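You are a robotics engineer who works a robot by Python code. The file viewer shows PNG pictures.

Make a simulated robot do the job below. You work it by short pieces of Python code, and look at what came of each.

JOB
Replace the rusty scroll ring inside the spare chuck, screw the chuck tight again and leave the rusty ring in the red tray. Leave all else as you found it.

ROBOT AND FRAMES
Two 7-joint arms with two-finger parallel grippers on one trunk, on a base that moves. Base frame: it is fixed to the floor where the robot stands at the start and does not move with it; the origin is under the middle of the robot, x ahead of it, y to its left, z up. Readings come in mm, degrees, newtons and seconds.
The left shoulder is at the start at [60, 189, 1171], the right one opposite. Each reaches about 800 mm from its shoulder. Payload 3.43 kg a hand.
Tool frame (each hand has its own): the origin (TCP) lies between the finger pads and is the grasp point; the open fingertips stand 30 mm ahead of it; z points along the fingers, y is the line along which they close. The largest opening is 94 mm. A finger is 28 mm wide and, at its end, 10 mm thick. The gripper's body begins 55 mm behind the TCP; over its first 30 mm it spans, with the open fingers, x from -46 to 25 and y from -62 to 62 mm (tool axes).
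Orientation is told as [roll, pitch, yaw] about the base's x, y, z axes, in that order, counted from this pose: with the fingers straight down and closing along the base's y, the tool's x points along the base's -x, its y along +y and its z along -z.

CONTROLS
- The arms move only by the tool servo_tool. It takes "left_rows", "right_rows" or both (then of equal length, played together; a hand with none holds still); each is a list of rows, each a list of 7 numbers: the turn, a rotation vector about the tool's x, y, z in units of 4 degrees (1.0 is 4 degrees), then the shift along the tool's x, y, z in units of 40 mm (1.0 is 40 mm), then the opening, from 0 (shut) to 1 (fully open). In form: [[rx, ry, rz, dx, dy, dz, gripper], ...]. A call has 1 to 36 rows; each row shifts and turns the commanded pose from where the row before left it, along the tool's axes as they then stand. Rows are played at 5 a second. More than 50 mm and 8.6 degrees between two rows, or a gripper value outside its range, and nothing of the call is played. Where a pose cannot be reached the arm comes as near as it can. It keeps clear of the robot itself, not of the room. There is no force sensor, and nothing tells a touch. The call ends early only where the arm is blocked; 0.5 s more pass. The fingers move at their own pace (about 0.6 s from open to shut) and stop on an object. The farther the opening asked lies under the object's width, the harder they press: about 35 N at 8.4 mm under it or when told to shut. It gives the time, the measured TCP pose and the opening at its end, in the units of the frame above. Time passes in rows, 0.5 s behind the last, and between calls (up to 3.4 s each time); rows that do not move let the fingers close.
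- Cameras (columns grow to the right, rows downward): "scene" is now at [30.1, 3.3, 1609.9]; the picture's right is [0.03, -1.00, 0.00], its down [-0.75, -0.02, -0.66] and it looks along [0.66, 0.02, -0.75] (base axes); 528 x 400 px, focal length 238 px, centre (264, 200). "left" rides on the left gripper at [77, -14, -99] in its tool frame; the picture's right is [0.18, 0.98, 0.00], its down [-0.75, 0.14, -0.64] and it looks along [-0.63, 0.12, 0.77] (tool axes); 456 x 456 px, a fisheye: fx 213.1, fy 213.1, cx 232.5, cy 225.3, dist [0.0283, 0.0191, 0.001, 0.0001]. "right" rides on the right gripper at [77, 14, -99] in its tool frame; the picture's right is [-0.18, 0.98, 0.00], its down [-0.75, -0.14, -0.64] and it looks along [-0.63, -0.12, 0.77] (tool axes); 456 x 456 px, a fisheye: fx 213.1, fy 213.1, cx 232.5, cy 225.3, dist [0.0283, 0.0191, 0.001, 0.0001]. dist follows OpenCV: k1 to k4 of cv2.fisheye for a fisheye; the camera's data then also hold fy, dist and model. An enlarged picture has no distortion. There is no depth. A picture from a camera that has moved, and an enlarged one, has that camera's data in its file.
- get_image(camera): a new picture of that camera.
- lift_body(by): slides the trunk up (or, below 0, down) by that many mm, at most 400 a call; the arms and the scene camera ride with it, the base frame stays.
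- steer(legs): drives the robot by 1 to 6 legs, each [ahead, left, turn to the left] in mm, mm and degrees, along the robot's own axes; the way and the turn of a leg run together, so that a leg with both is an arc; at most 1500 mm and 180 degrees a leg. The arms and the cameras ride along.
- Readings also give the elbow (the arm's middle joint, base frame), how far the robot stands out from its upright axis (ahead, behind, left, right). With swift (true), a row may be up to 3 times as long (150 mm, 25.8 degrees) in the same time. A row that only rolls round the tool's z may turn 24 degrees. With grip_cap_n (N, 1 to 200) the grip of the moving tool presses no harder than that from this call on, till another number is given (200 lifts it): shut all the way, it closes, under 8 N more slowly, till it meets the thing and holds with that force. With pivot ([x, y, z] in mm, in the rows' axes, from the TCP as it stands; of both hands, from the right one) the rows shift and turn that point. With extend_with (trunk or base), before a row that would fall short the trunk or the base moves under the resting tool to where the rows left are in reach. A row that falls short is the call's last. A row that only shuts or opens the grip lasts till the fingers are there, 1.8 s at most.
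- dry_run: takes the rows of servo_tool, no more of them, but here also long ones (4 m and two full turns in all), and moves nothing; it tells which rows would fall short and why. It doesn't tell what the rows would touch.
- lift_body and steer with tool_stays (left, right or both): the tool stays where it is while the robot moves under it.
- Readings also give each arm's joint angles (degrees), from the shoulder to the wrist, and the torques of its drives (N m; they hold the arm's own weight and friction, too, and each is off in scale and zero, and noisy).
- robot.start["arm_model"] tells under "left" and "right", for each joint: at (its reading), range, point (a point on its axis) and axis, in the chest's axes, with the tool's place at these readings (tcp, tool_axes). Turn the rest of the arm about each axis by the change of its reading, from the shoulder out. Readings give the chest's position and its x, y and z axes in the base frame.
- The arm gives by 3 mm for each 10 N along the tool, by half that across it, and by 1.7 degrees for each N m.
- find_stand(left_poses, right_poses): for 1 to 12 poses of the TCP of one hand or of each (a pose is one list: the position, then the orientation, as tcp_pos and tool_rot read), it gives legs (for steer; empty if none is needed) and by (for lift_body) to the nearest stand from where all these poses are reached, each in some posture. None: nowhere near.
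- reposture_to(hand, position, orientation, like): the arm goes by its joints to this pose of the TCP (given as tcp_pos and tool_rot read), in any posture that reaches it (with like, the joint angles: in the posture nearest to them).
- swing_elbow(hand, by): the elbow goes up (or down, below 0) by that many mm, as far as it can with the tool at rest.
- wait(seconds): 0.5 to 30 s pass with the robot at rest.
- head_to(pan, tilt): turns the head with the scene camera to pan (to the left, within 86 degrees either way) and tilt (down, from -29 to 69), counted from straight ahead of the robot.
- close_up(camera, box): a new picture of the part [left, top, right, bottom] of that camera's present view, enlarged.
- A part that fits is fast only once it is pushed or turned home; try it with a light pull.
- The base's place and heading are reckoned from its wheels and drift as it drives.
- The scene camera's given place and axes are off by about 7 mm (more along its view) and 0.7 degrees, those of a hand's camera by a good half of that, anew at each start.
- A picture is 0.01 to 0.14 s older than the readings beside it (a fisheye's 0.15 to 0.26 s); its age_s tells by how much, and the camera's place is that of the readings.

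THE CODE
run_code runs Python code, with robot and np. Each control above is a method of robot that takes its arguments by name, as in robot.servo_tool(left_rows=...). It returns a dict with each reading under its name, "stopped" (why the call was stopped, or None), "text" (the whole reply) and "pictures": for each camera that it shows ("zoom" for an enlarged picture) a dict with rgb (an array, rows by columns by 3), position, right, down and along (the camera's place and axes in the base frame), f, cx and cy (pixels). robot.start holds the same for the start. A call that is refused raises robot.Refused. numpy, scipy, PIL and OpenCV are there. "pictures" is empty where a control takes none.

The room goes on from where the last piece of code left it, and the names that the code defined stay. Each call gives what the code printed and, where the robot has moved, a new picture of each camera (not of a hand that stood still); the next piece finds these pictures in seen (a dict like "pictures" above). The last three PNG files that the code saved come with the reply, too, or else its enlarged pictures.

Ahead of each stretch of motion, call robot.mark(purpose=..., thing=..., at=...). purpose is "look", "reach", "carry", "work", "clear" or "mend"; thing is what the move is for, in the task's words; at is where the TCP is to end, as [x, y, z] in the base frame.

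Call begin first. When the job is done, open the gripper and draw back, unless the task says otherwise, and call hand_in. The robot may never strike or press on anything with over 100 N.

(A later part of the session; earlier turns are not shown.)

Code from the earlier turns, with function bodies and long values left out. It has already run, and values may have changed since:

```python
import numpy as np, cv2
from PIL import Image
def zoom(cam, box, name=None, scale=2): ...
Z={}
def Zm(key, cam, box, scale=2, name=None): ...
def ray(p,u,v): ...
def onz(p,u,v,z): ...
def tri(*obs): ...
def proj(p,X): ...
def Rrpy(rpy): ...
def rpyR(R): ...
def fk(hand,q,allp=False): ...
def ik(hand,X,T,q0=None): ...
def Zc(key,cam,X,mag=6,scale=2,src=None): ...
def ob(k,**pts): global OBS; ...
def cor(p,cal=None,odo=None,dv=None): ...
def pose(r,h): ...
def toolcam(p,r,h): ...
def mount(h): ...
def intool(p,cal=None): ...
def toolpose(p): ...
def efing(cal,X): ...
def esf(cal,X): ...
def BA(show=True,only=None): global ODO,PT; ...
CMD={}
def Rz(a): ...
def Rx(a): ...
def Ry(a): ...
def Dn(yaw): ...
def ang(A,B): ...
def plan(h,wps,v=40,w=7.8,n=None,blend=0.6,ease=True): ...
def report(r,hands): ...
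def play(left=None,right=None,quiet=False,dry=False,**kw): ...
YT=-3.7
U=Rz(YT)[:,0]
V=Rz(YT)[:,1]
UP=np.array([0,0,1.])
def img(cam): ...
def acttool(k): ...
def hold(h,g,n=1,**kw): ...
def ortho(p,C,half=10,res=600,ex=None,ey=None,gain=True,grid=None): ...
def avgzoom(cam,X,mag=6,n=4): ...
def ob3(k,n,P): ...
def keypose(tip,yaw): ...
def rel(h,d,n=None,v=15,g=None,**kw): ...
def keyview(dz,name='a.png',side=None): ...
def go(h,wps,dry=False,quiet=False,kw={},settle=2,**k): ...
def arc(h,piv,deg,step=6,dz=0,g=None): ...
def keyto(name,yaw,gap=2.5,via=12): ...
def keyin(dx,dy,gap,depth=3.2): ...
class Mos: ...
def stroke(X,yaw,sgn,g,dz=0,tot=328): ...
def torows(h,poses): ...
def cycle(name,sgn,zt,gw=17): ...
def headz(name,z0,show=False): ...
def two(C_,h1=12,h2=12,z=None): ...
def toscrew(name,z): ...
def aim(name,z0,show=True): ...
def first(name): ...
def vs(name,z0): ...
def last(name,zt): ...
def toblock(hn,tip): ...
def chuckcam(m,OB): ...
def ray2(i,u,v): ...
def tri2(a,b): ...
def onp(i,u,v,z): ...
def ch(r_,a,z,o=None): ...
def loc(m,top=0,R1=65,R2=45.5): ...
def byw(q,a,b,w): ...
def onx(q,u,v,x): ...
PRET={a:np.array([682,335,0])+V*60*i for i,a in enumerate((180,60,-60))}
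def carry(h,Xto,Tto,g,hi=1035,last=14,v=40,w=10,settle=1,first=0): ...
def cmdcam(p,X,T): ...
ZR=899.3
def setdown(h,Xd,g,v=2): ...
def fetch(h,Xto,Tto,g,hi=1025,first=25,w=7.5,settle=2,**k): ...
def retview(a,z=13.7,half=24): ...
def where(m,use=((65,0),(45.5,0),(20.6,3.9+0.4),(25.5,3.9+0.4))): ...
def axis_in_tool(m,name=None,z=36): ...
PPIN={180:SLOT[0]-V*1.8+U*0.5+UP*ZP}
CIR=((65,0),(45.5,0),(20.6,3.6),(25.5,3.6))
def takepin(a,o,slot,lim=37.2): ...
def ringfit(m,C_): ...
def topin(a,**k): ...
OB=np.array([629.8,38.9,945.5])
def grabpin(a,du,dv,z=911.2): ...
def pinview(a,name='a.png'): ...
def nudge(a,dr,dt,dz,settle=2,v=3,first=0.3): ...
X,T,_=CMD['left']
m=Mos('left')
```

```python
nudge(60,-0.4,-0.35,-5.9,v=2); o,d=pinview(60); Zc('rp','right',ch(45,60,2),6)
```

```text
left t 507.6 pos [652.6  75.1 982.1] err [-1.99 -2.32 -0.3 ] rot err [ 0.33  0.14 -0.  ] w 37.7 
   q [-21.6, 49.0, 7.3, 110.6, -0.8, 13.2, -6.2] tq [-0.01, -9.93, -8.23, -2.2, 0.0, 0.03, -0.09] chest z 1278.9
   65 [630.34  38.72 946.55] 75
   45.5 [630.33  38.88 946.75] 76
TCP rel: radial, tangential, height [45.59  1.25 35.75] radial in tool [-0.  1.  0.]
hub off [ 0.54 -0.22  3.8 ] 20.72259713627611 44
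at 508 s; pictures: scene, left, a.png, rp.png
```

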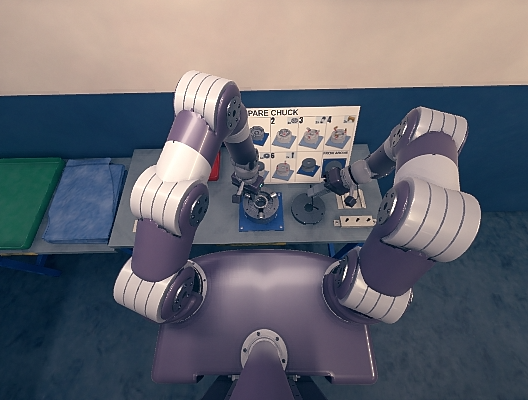

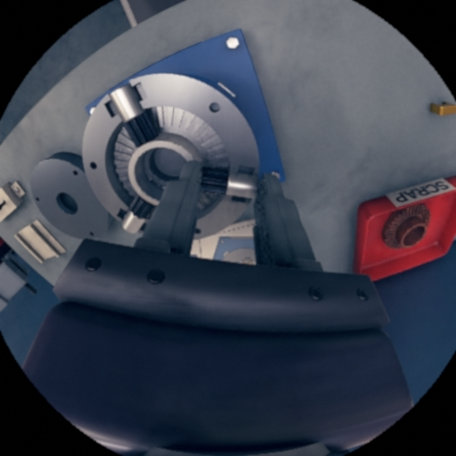

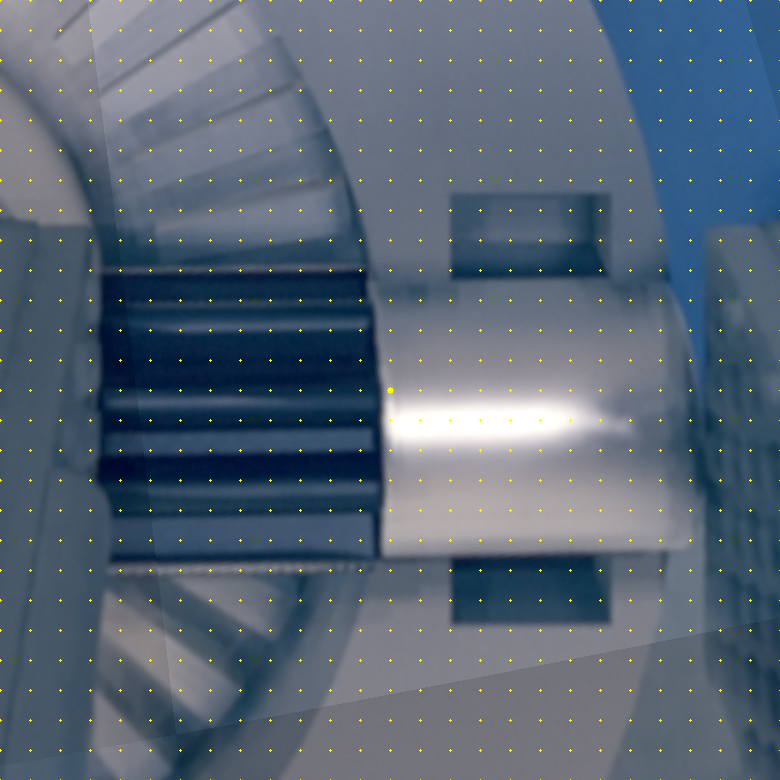

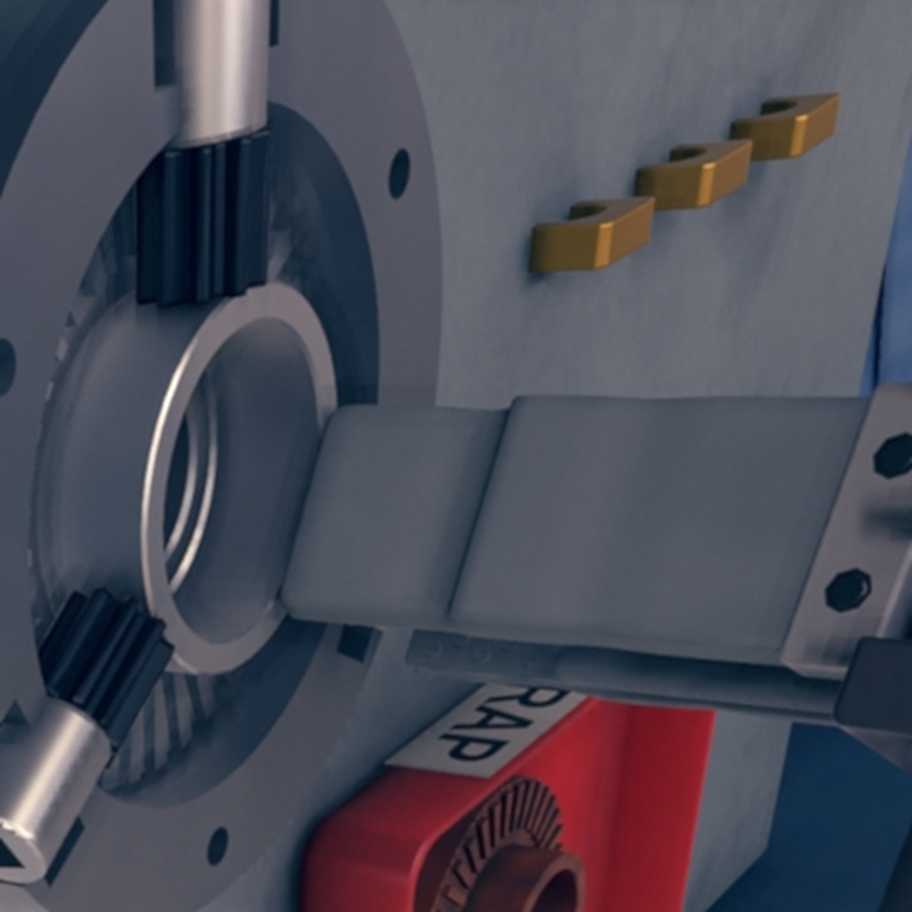

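```python
robot.mark(purpose='clear',thing='third pinion',at=(CMD['left'][0]+UP*25).tolist())
X,T,_=CMD['left']; play(left=[(X+UP*0.3,T,47)]*2,quiet=True)
m=Mos('left'); o=where(m,CIR[:2]); Image.fromarray(m.ortho(o+UP*0,70,980,grid=5)).save('c.png')
def toret(a,**k):
    Xg=PRET[a]*[1,1,0]+UP*ZR
    robot.mark(purpose='reach',thing='retainer, on the bench',at=Xg.tolist())
    p=fetch('left',Xg+UP*13,Dn(YT),37,hi=1010,**k)
    if play(left=p,dry=True):
        r=play(left=p); m=Mos('left')
        Image.fromarray(m.ortho([0,0,13+19.8],26,780,ex=[1,0,0],ey=[0,-1,0],base=False,grid=2)).save('a.png')
toret(180)
```

```text
65 [630.33  39.66 946.55] 71
   45.5 [630.31  39.83 946.78] 76
dry 14 every row is in reach
left t 512.0 pos [679.8 332.3 913.1] err [-2.2 -2.7  0.8] rot err [ 0.1  -0.01  0.1 ] w 36.6 
   q [19.7, 58.5, 12.0, 102.4, -0.5, 7.0, -17.8] tq [-0.42, -10.17, -7.83, -1.37, -0.1, 0.06, -0.02] chest z 1281.5
at 512 s; pictures: scene, left, c.png, a.png
```

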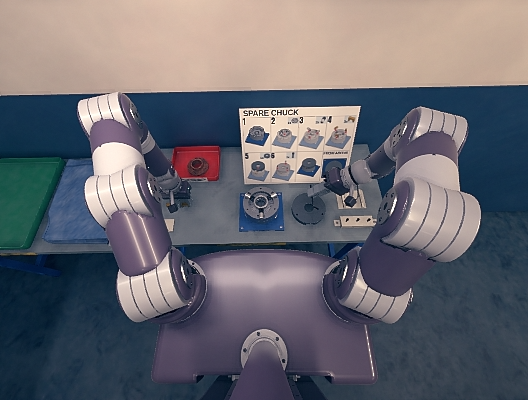

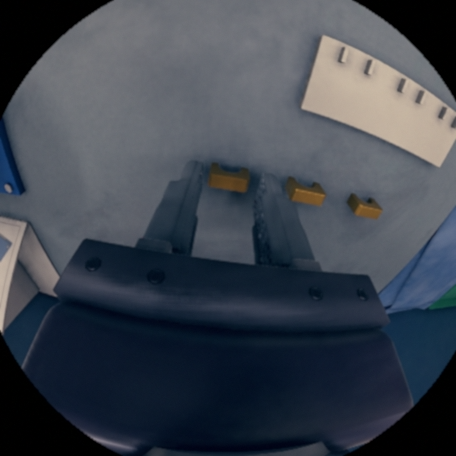

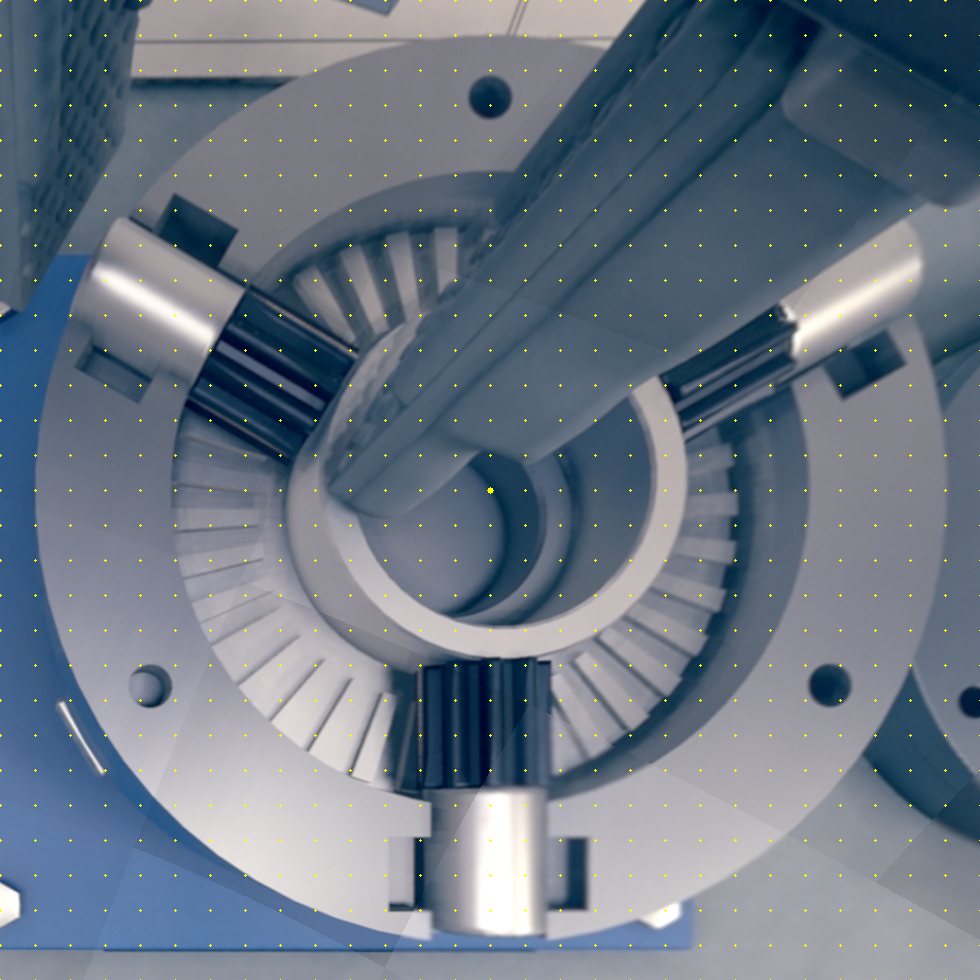

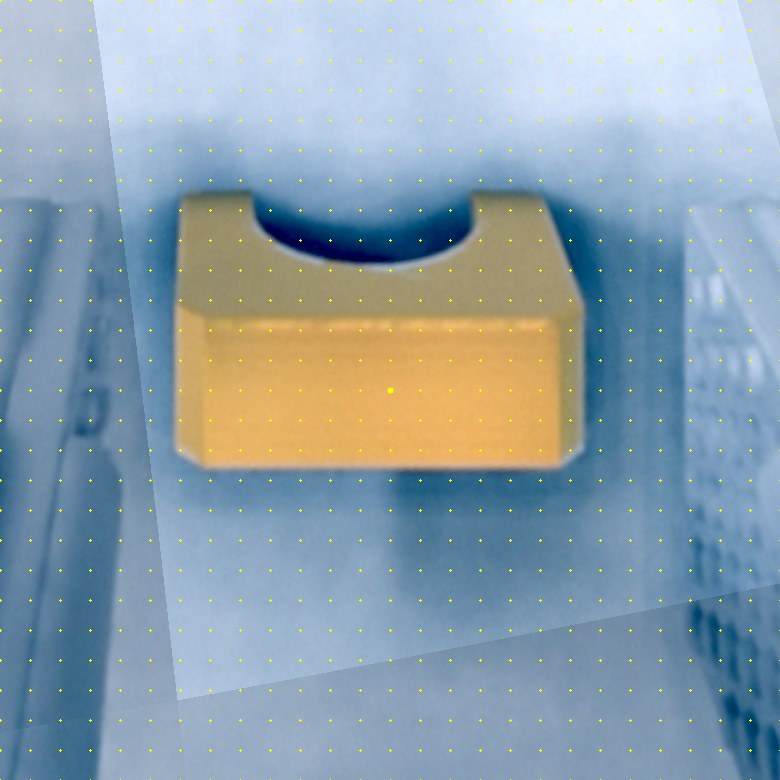

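```python
YRET={180:YT,60:YT+60,-60:YT-60}
def grabret(a,du,dv,o=OB):
    X,T,_=CMD['left']; Xg=(X+U*du+V*dv)*[1,1,0]+UP*ZR
    p=plan('left',[(Xg+UP*6,T,37,7),(Xg,T,36,4)],blend=0,ease=False)
    r=play(left=p+[(Xg,T,0)],grip_cap_n=20); assert 26<r['left_gripper_width']<29
    Xh=ch(55,a,47,o); robot.mark(purpose='carry',thing='retainer, over its pinion in the chuck',at=(Xh-UP*13).tolist())
    p=carry('left',Xh,Dn(YRET[a]),0,hi=1018,w=7.5,v=34,settle=2,first=16,last=6)
    assert play(left=p,dry=True)
    r=play(left=p); return retv(a)
def retv(a):
    m=Mos('left'); o=where(m,CIR[:2]); X,T,_=CMD['left']; e=Rz(YT+a); d=e.T@(X-o); print('TCP rel: radial, tangential, height',d, 'radial in tool',T.T@e[:,0], 'pocket centre in tool',T.T@(ch(55,a,0,o)-X))
    Image.fromarray(m.ortho([4,0,d[2]],22,880,ex=[1,0,0],ey=[0,-1,0],base=False,grid=2)).save('a.png'); return m,o,d
m,o,d=grabret(180,0.2,-0.5)
Image.fromarray(m.ortho([4,0,19.8],22,880,ex=[1,0,0],ey=[0,-1,0],base=False,grid=2)).save('b.png')
Zc('rp','right',ch(55,180,8),6)
```

```text
left t 514.3 pos [679.3 333.1 900.1] err [-2.87 -1.39  0.8 ] rot err [0.01 0.1  0.  ] w 27.4 
   q [19.8, 60.8, 12.3, 100.6, -0.1, 6.3, -18.4] tq [-0.73, -9.74, -8.1, -1.5, -0.04, 0.11, -0.07] chest z 1281.5
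dry 18 every row is in reach
left t 518.7 pos [573.1  41.2 991.9] err [-1.81 -1.25 -0.6 ] rot err [ 0.11  0.09 -0.  ] w 27.4 
   q [-33.7, 39.7, 16.0, 117.6, -0.2, 6.7, 35.2] tq [0.22, -8.15, -7.63, -1.83, 0.01, 0.02, -0.05] chest z 1279.2
   65 [630.28  40.75 945.16] 62
   45.5 [631.93  35.34 942.51] 37
TCP rel: radial, tangential, height [55.36  1.88 47.34] radial in tool [ 1. -0.  0.] pocket centre in tool [-0.36  1.88 47.34]
at 519 s; pictures: scene, left, a.png, b.png, rp.png
```

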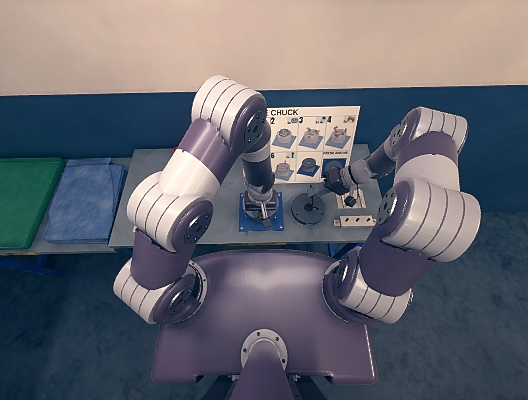

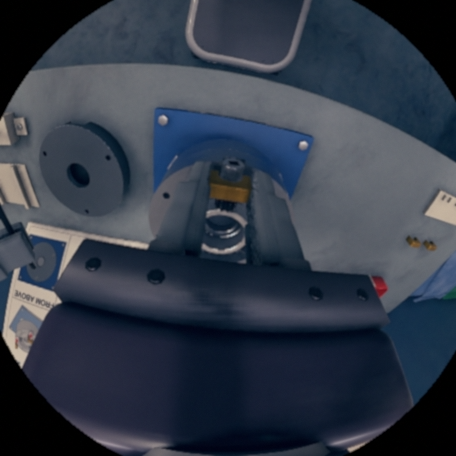

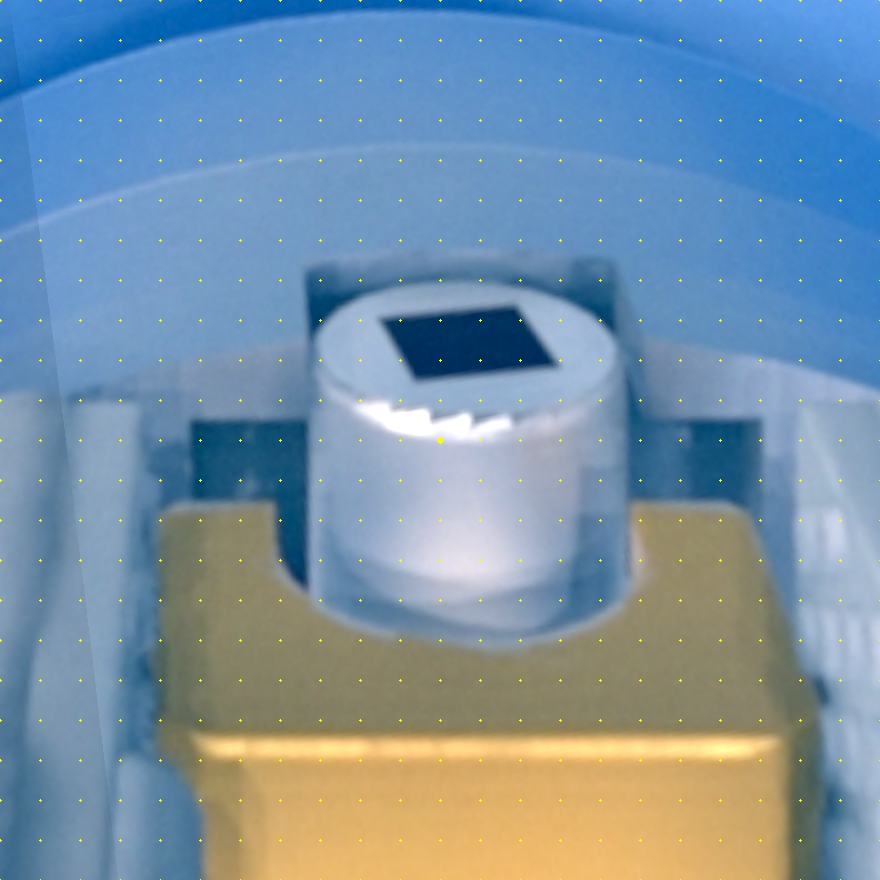

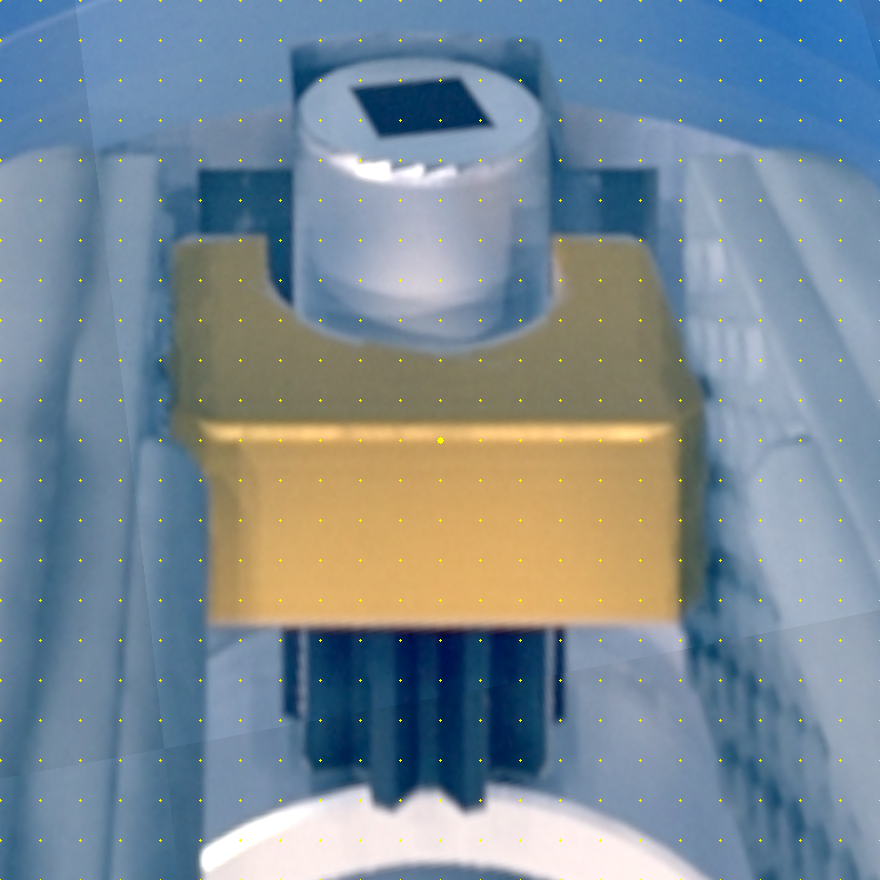

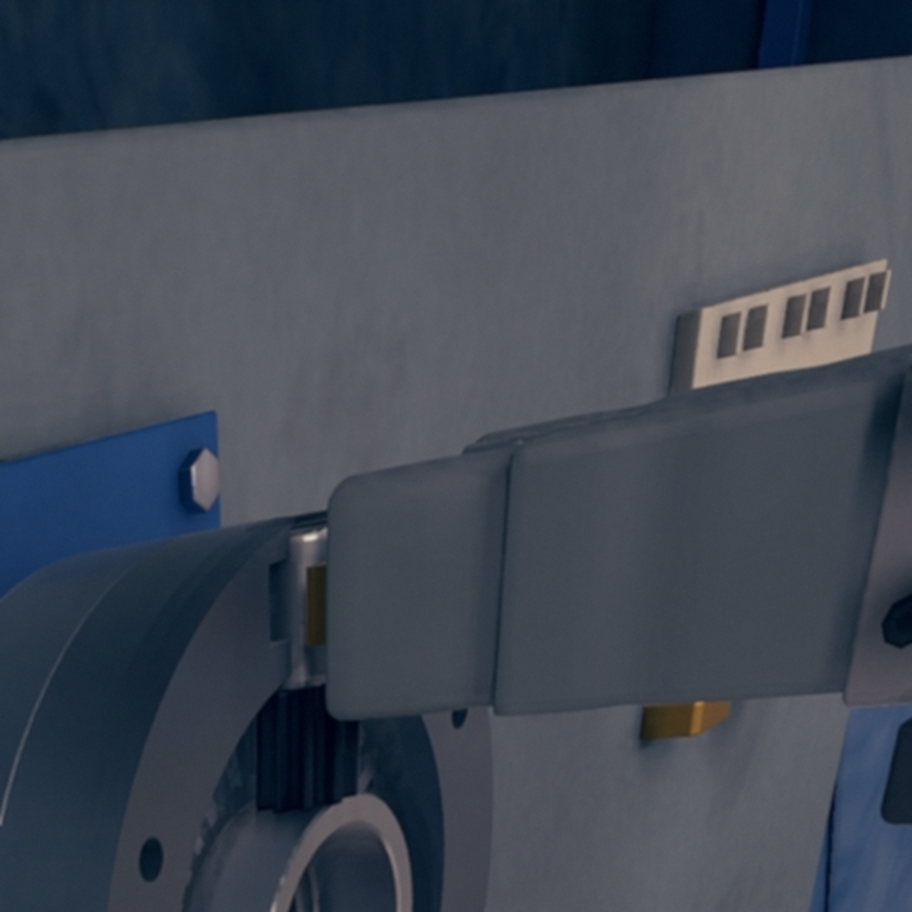

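```python
print(m.cam0(False))
nudge(180,-0.05,-1.4,-6.2,v=2.5); m,o,d=retv(180); Zc('rp','right',ch(55,180,3),6)
```

```text
[ 68.84 -10.45 -92.95]
left t 519.7 pos [572.9  41.3 987.8] err [-2.15 -2.54  1.5 ] rot err [ 0.1  -0.01  0.  ] w 27.4 
   q [-33.4, 40.5, 16.5, 117.2, -0.3, 5.8, 35.1] tq [-0.15, -8.05, -7.12, -1.1, 0.01, 0.15, -0.04] chest z 1279.2
   65 [630.28  39.76 945.22] 58
   45.5 [624.37  39.74 951.07] 35
TCP rel: radial, tangential, height [55.38 -0.51 41.08] radial in tool [ 1. -0.  0.] pocket centre in tool [-0.38 -0.51 41.08]
at 520 s; pictures: scene, left, a.png, rp.png
```

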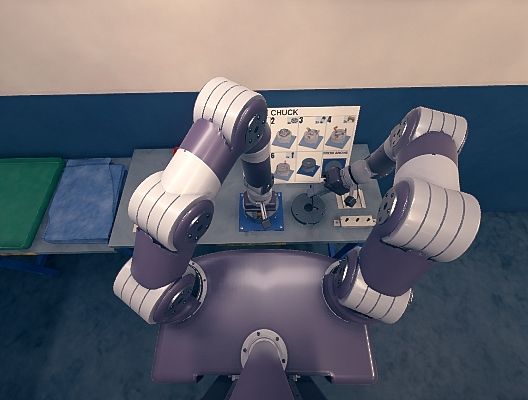

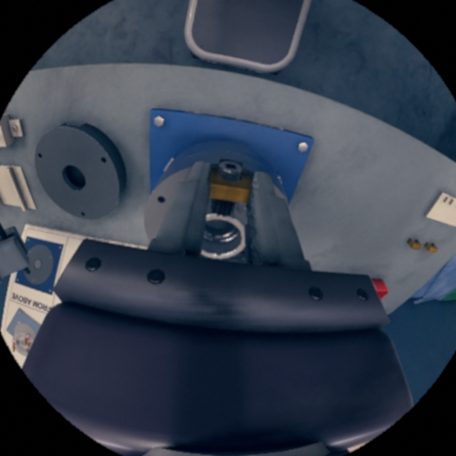

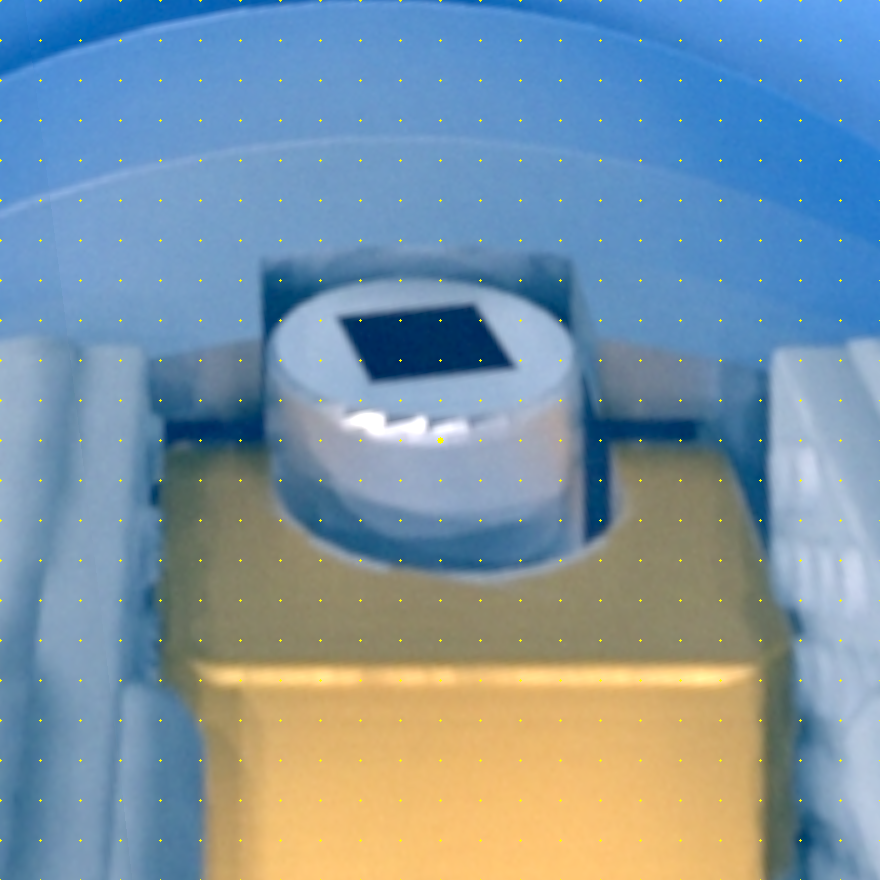

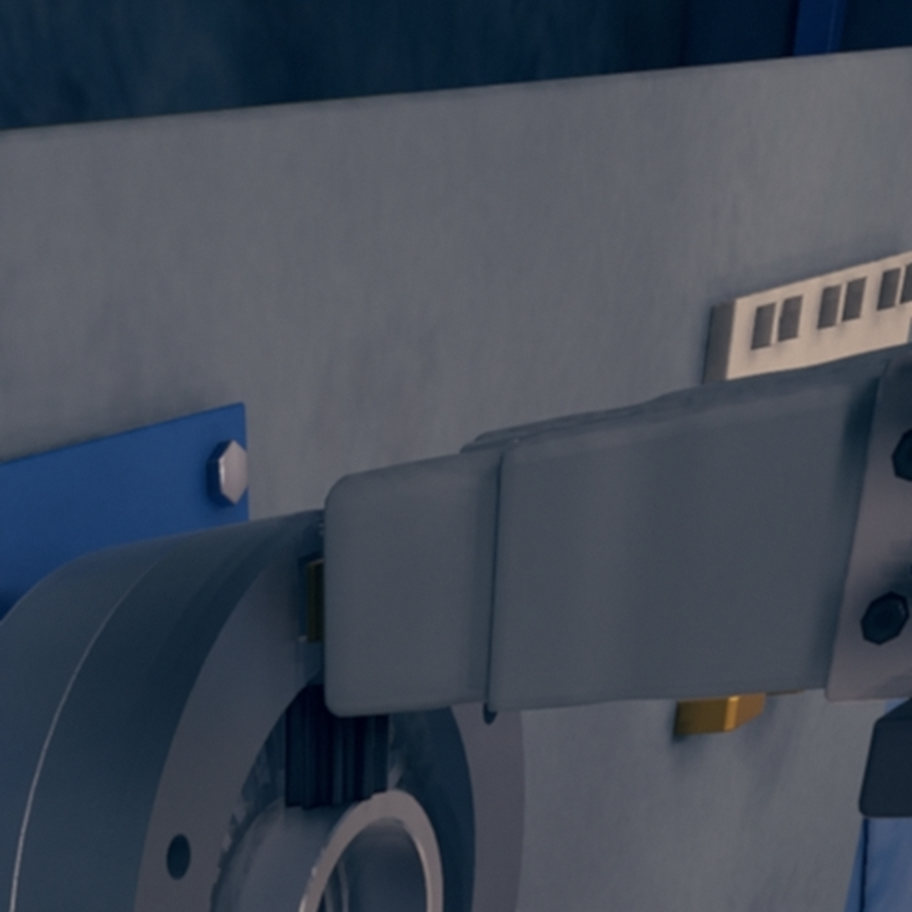

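```python
nudge(180,0.1,0.5,-3.8,v=1.5,first=0.2); m,o,d=retv(180); Zc('rp','right',ch(55,180,3),6)
```

```text
left t 520.8 pos [572.7  41.3 987.6] err [-2.22 -2.05  5.1 ] rot err [ 0.09 -0.11  0.  ] w 27.5 
   q [-33.5, 40.5, 16.5, 117.2, -1.3, 5.6, 36.2] tq [-0.12, -6.13, -4.78, -0.39, 0.09, -0.04, -0.14] chest z 1279.3
   65 [630.14  39.39 941.52] 65
   45.5 [623.12  39.32 952.34] 38
TCP rel: radial, tangential, height [55.36 -0.39 40.98] radial in tool [ 1. -0.  0.] pocket centre in tool [-0.36 -0.39 40.98]
at 521 s; pictures: scene, a.png, rp.png
```

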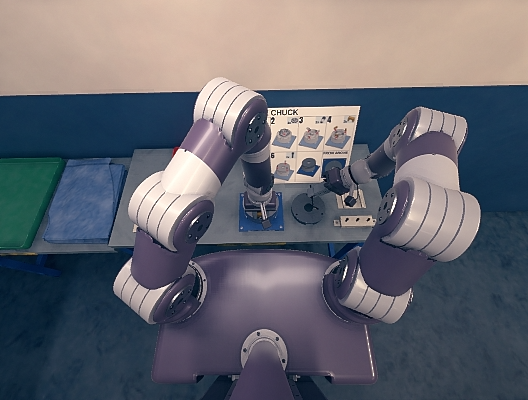

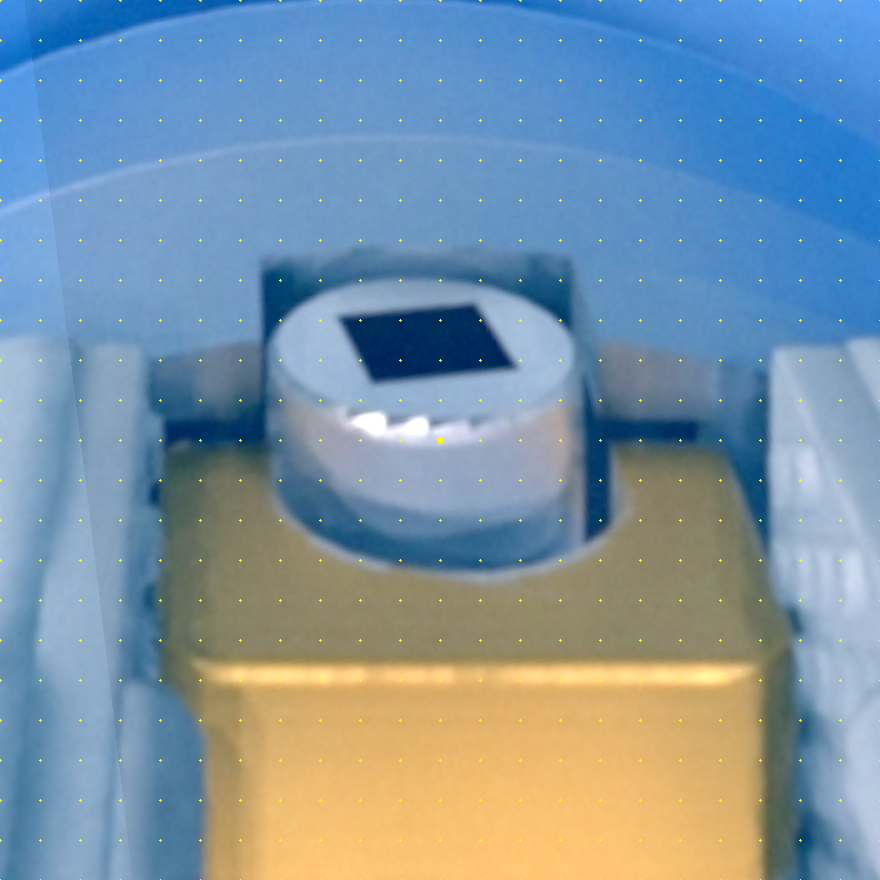

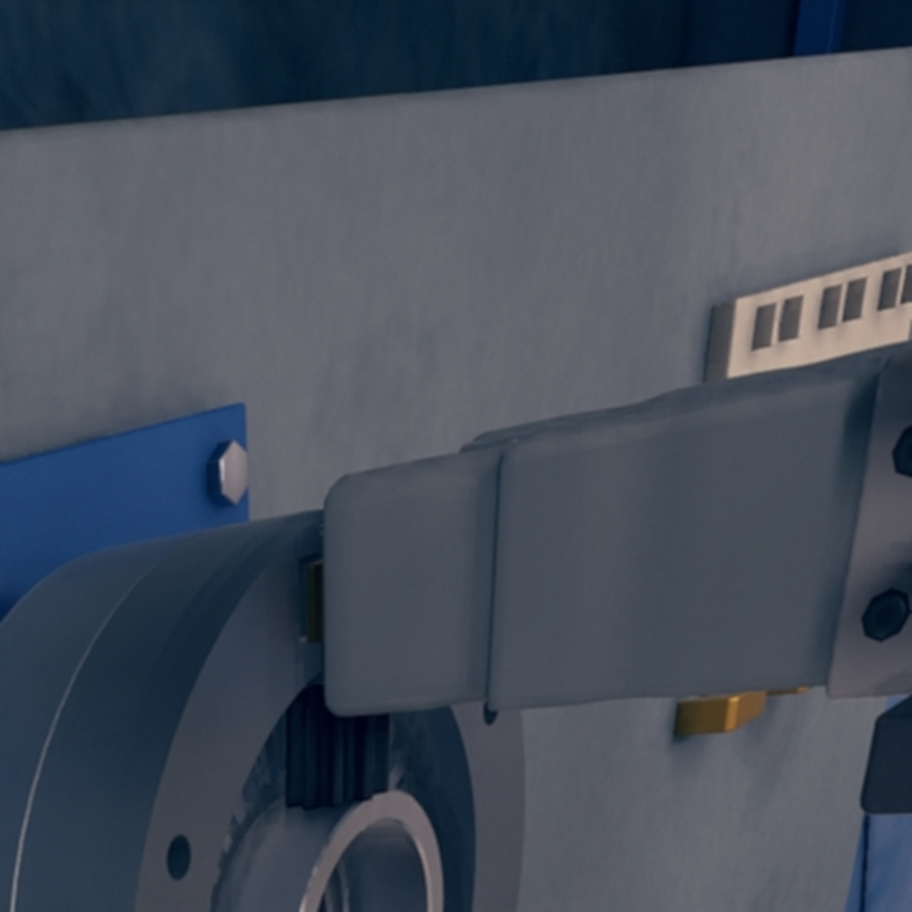

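```python
robot.mark(purpose='work',thing='front retainer, pressed into its pocket',at=ch(55,180,34).tolist())
nudge(180,0.1,0.8,0.8,v=0.5,first=1); m,o,d=retv(180); Zc('rp','right',ch(55,180,3),6)
```

```text
left t 521.9 pos [572.5  41.  987.5] err [-2.27 -1.56  4.2 ] rot err [ 0.1  -0.01  0.1 ] w 27.4 
   q [-33.6, 40.6, 16.5, 117.0, -1.3, 5.9, 36.2] tq [-0.8, -6.41, -5.67, -1.48, -0.08, -0.3, -0.01] chest z 1280.8
   65 [630.3   38.67 942.44] 57
   45.5 [624.14  38.32 949.26] 34
TCP rel: radial, tangential, height [55.67 -0.29 40.86] radial in tool [ 1. -0.  0.] pocket centre in tool [-0.67 -0.29 40.86]
at 522 s; pictures: scene, a.png, rp.png
```

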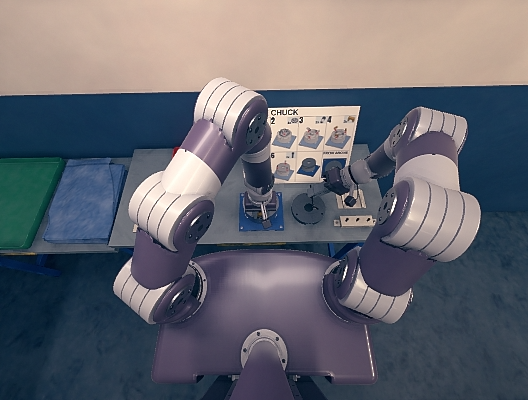

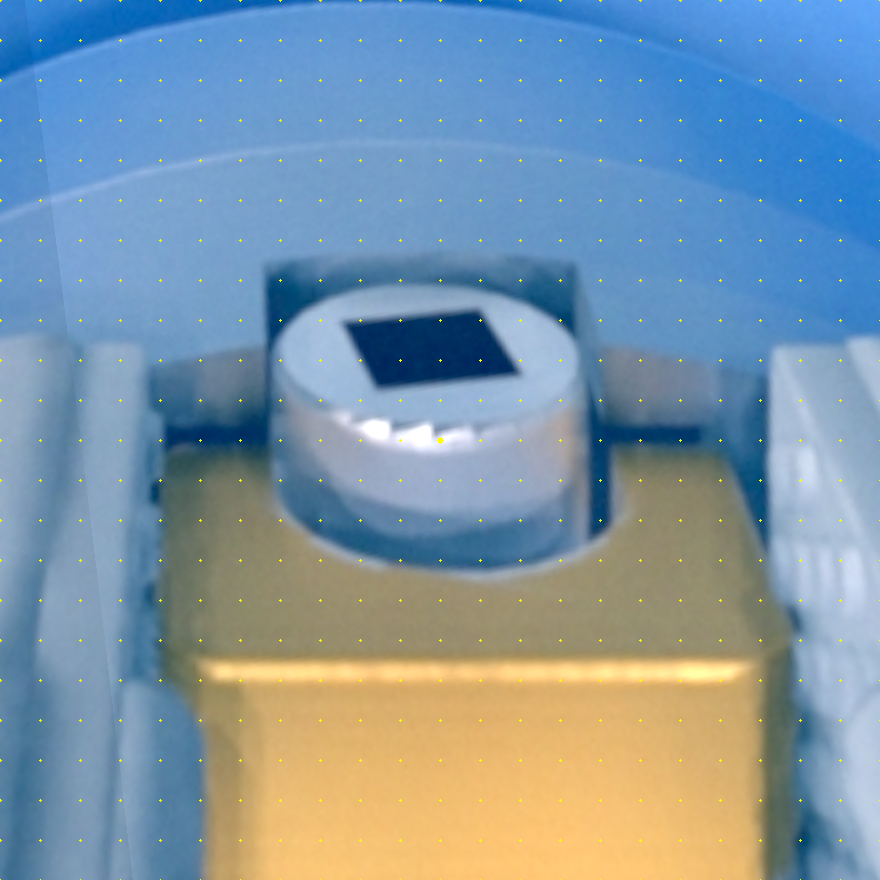

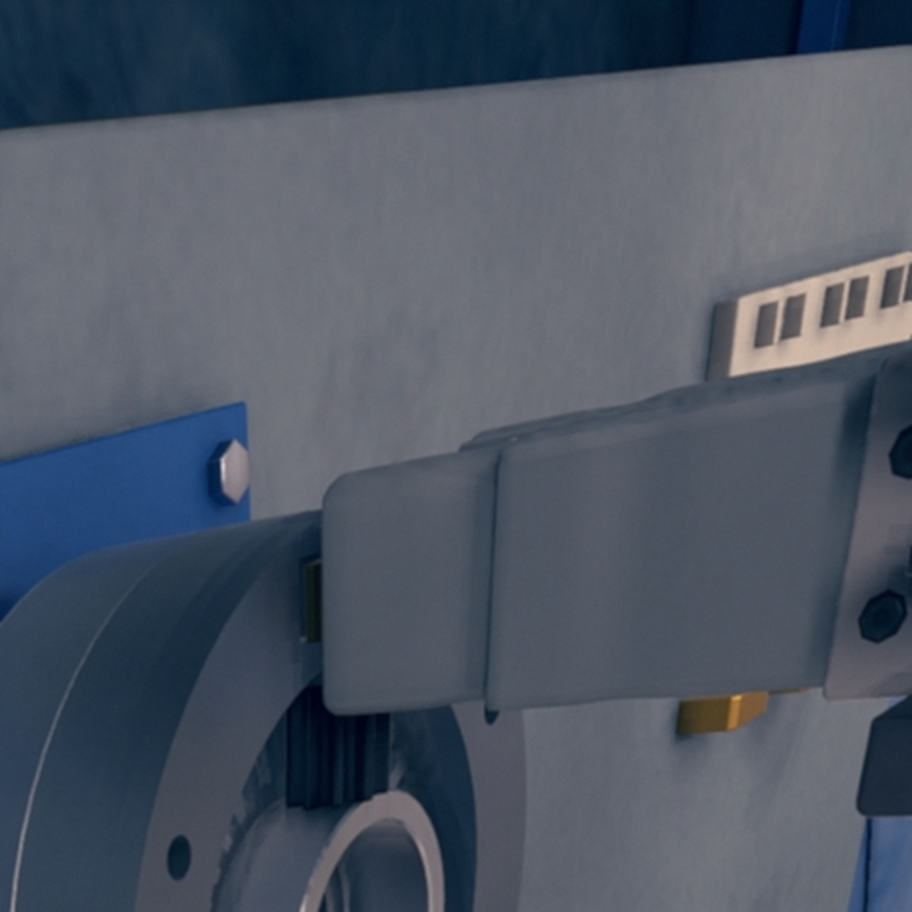

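```python
def big(key,cam,X,half=45,out=900,gam=0.7):
    p=Zc(key,cam,X,6); u,v=proj(p,np.array(X,float))[0]; rgb=p['rgb'].astype(np.float32)
    k=out/(2*half); M=np.float32([[k,0,out/2-k*(u-0.5)],[0,k,out/2-k*(v-0.5)]]); im=cv2.warpAffine(rgb,M,(out,out),flags=cv2.INTER_CUBIC,borderMode=cv2.BORDER_REPLICATE)
    lo,hi=np.percentile(im,0.5),np.percentile(im,99.5); Image.fromarray((np.clip((im-lo)/(hi-lo),0,1)**gam*255).astype(np.uint8)).save(key+'.png'); return p
pr=big('rp','right',ch(55,180,2)-V*14,40); print(pr['position'],pr['f'],pr['rgb'].shape)
m=Mos('left',mag=6)
a1=m.ortho([4,12,40.86],7,700,ex=[1,0,0],ey=[0,-1,0],base=False,grid=1); a2=m.ortho([4,-12,40.86],7,700,ex=[1,0,0],ey=[0,-1,0],base=False,grid=1)
Image.fromarray(np.hstack([a2,a1])).save('a.png')
```

```text
[ 536.8 -205.9 1098.1] 732.0 (456, 456, 3)
at 522 s; pictures: rp.png, a.png
```

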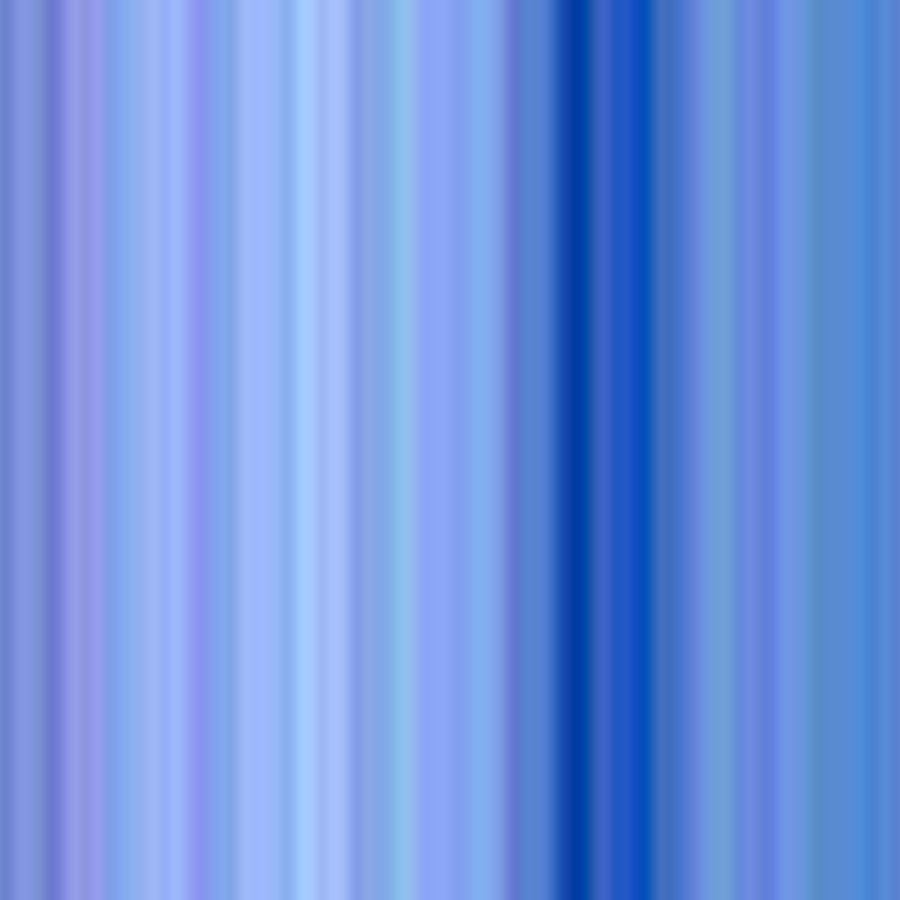

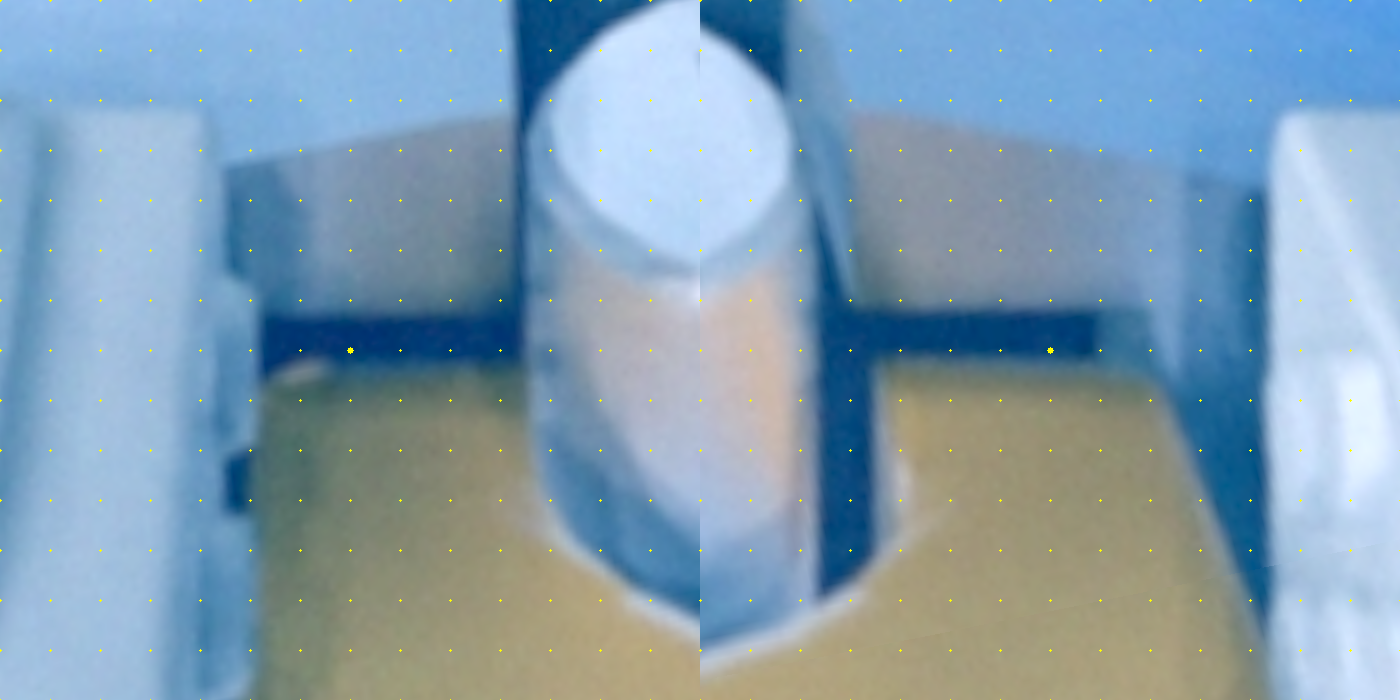

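```python
def crop(key,u,v,half=40,out=900,gam=0.7,name=None):
    rgb=Z[key]['rgb'].astype(np.float32); k=out/(2*half); M=np.float32([[k,0,out/2-k*(u-0.5)],[0,k,out/2-k*(v-0.5)]]); im=cv2.warpAffine(rgb,M,(out,out),flags=cv2.INTER_CUBIC,borderMode=cv2.BORDER_REPLICATE)
    lo,hi=np.percentile(im,0.5),np.percentile(im,99.5); Image.fromarray((np.clip((im-lo)/(hi-lo),0,1)**gam*255).astype(np.uint8)).save((name or key)+'.png')
p0=img('right'); u,v=proj(cor(p0),ch(55,180,2)-V*14)[0]; print(u,v)
p=Zm('rp','right',[u-20,v-20,u+20,v+20],2); print(p['f'])
```

```text
282.038454459874 89.95159622705037
1499.0
at 522 s; pictures: rp.png
```

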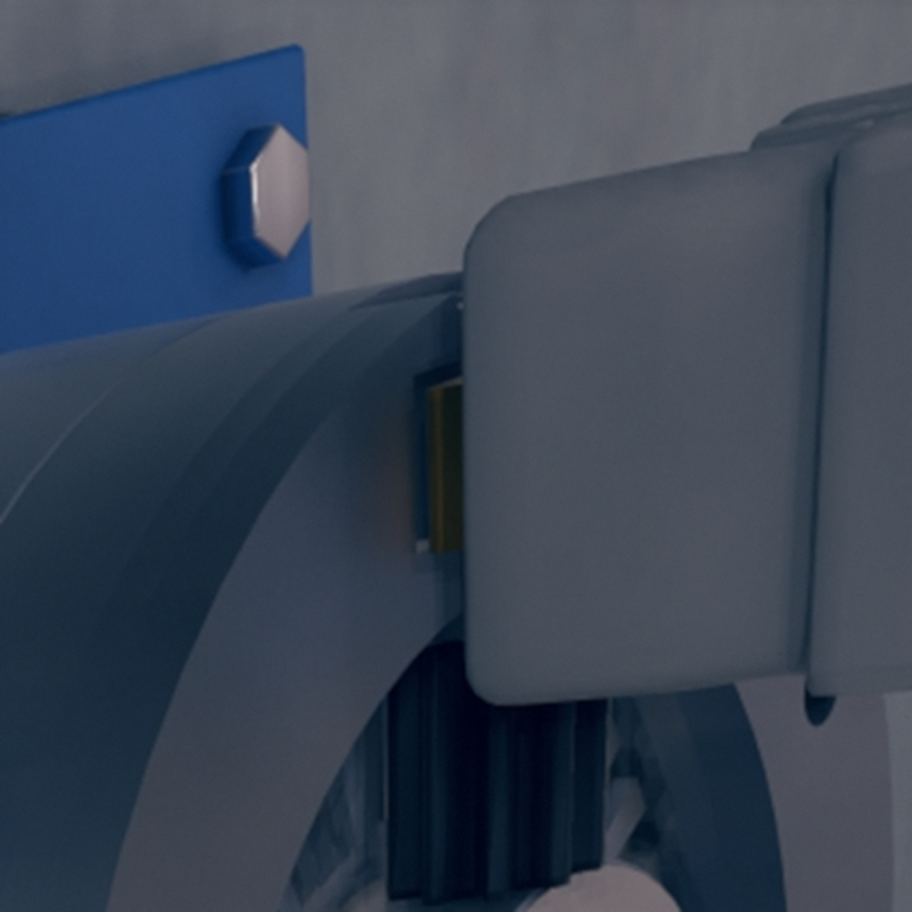

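```python
def side(X,half=20,key='rp',cam='right'):
    p0=img(cam); u,v=proj(cor(p0),np.array(X,float))[0]; return Zm(key,cam,[u-half,v-half,u+half,v+half],2)
nudge(180,0.5,0.0,2.2,v=1.2,first=0.9); m,o,d=retv(180); side(ch(55,180,2)-V*14)
```

```text
left t 523.0 pos [572.6  40.3 985.6] err [-1.67 -2.29  0.1 ] rot err [ 0.11  0.09 -0.  ] w 27.4 
   q [-33.7, 40.7, 16.6, 117.1, -0.3, 5.6, 35.3] tq [-0.18, -8.02, -7.33, -1.72, -0.02, 0.02, -0.07] chest z 1280.1
   65 [630.9   39.53 945.47] 59
   45.5 [626.67  40.43 946.41] 41
TCP rel: radial, tangential, height [56.7   0.6  40.03] radial in tool [ 1. -0.  0.] pocket centre in tool [-1.7   0.6  40.03]
at 523 s; pictures: scene, a.png, rp.png
```

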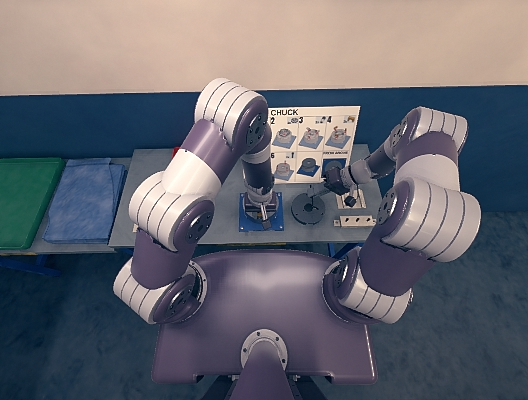

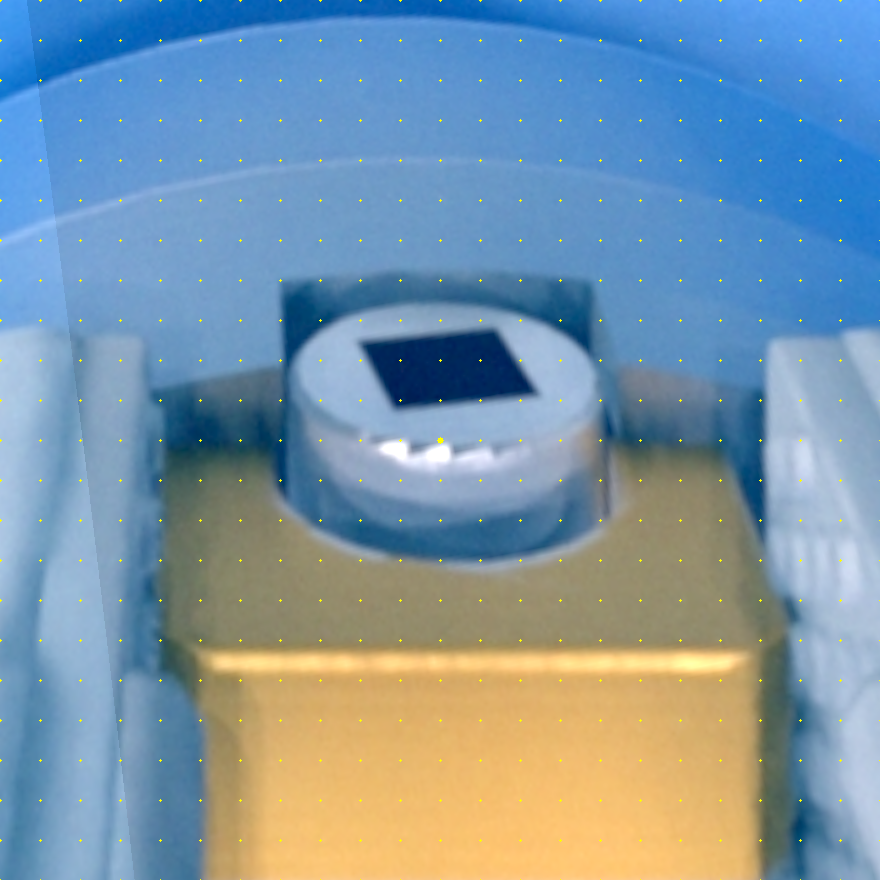

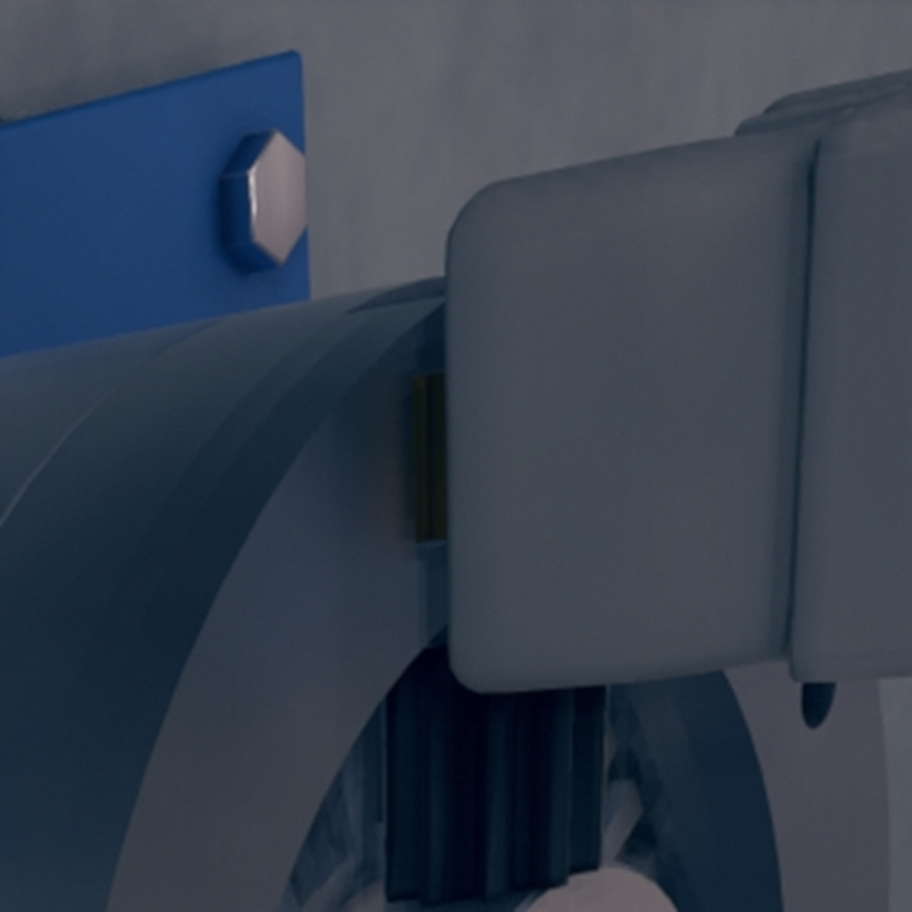

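```python
nudge(180,-0.1,-0.3,-2.5,v=1.3,first=0.5); m,o,d=retv(180); side(ch(55,180,2)-V*14)
```

```text
left t 523.9 pos [573.   42.4 983.4] err [-1.39 -0.48  0.4 ] rot err [ 0.11  0.09 -0.  ] w 27.4 
   q [-33.6, 41.0, 16.8, 116.8, -0.3, 5.4, 35.2] tq [-0.3, -8.51, -7.31, -1.12, -0.11, 0.02, 0.0] chest z 1280.2
   65 [630.15  39.03 945.7 ] 57
   45.5 [625.13  38.2  949.76] 38
TCP rel: radial, tangential, height [55.89 -0.24 37.3 ] radial in tool [ 1. -0.  0.] pocket centre in tool [-0.89 -0.24 37.3 ]
at 524 s; pictures: scene, a.png, rp.png
```

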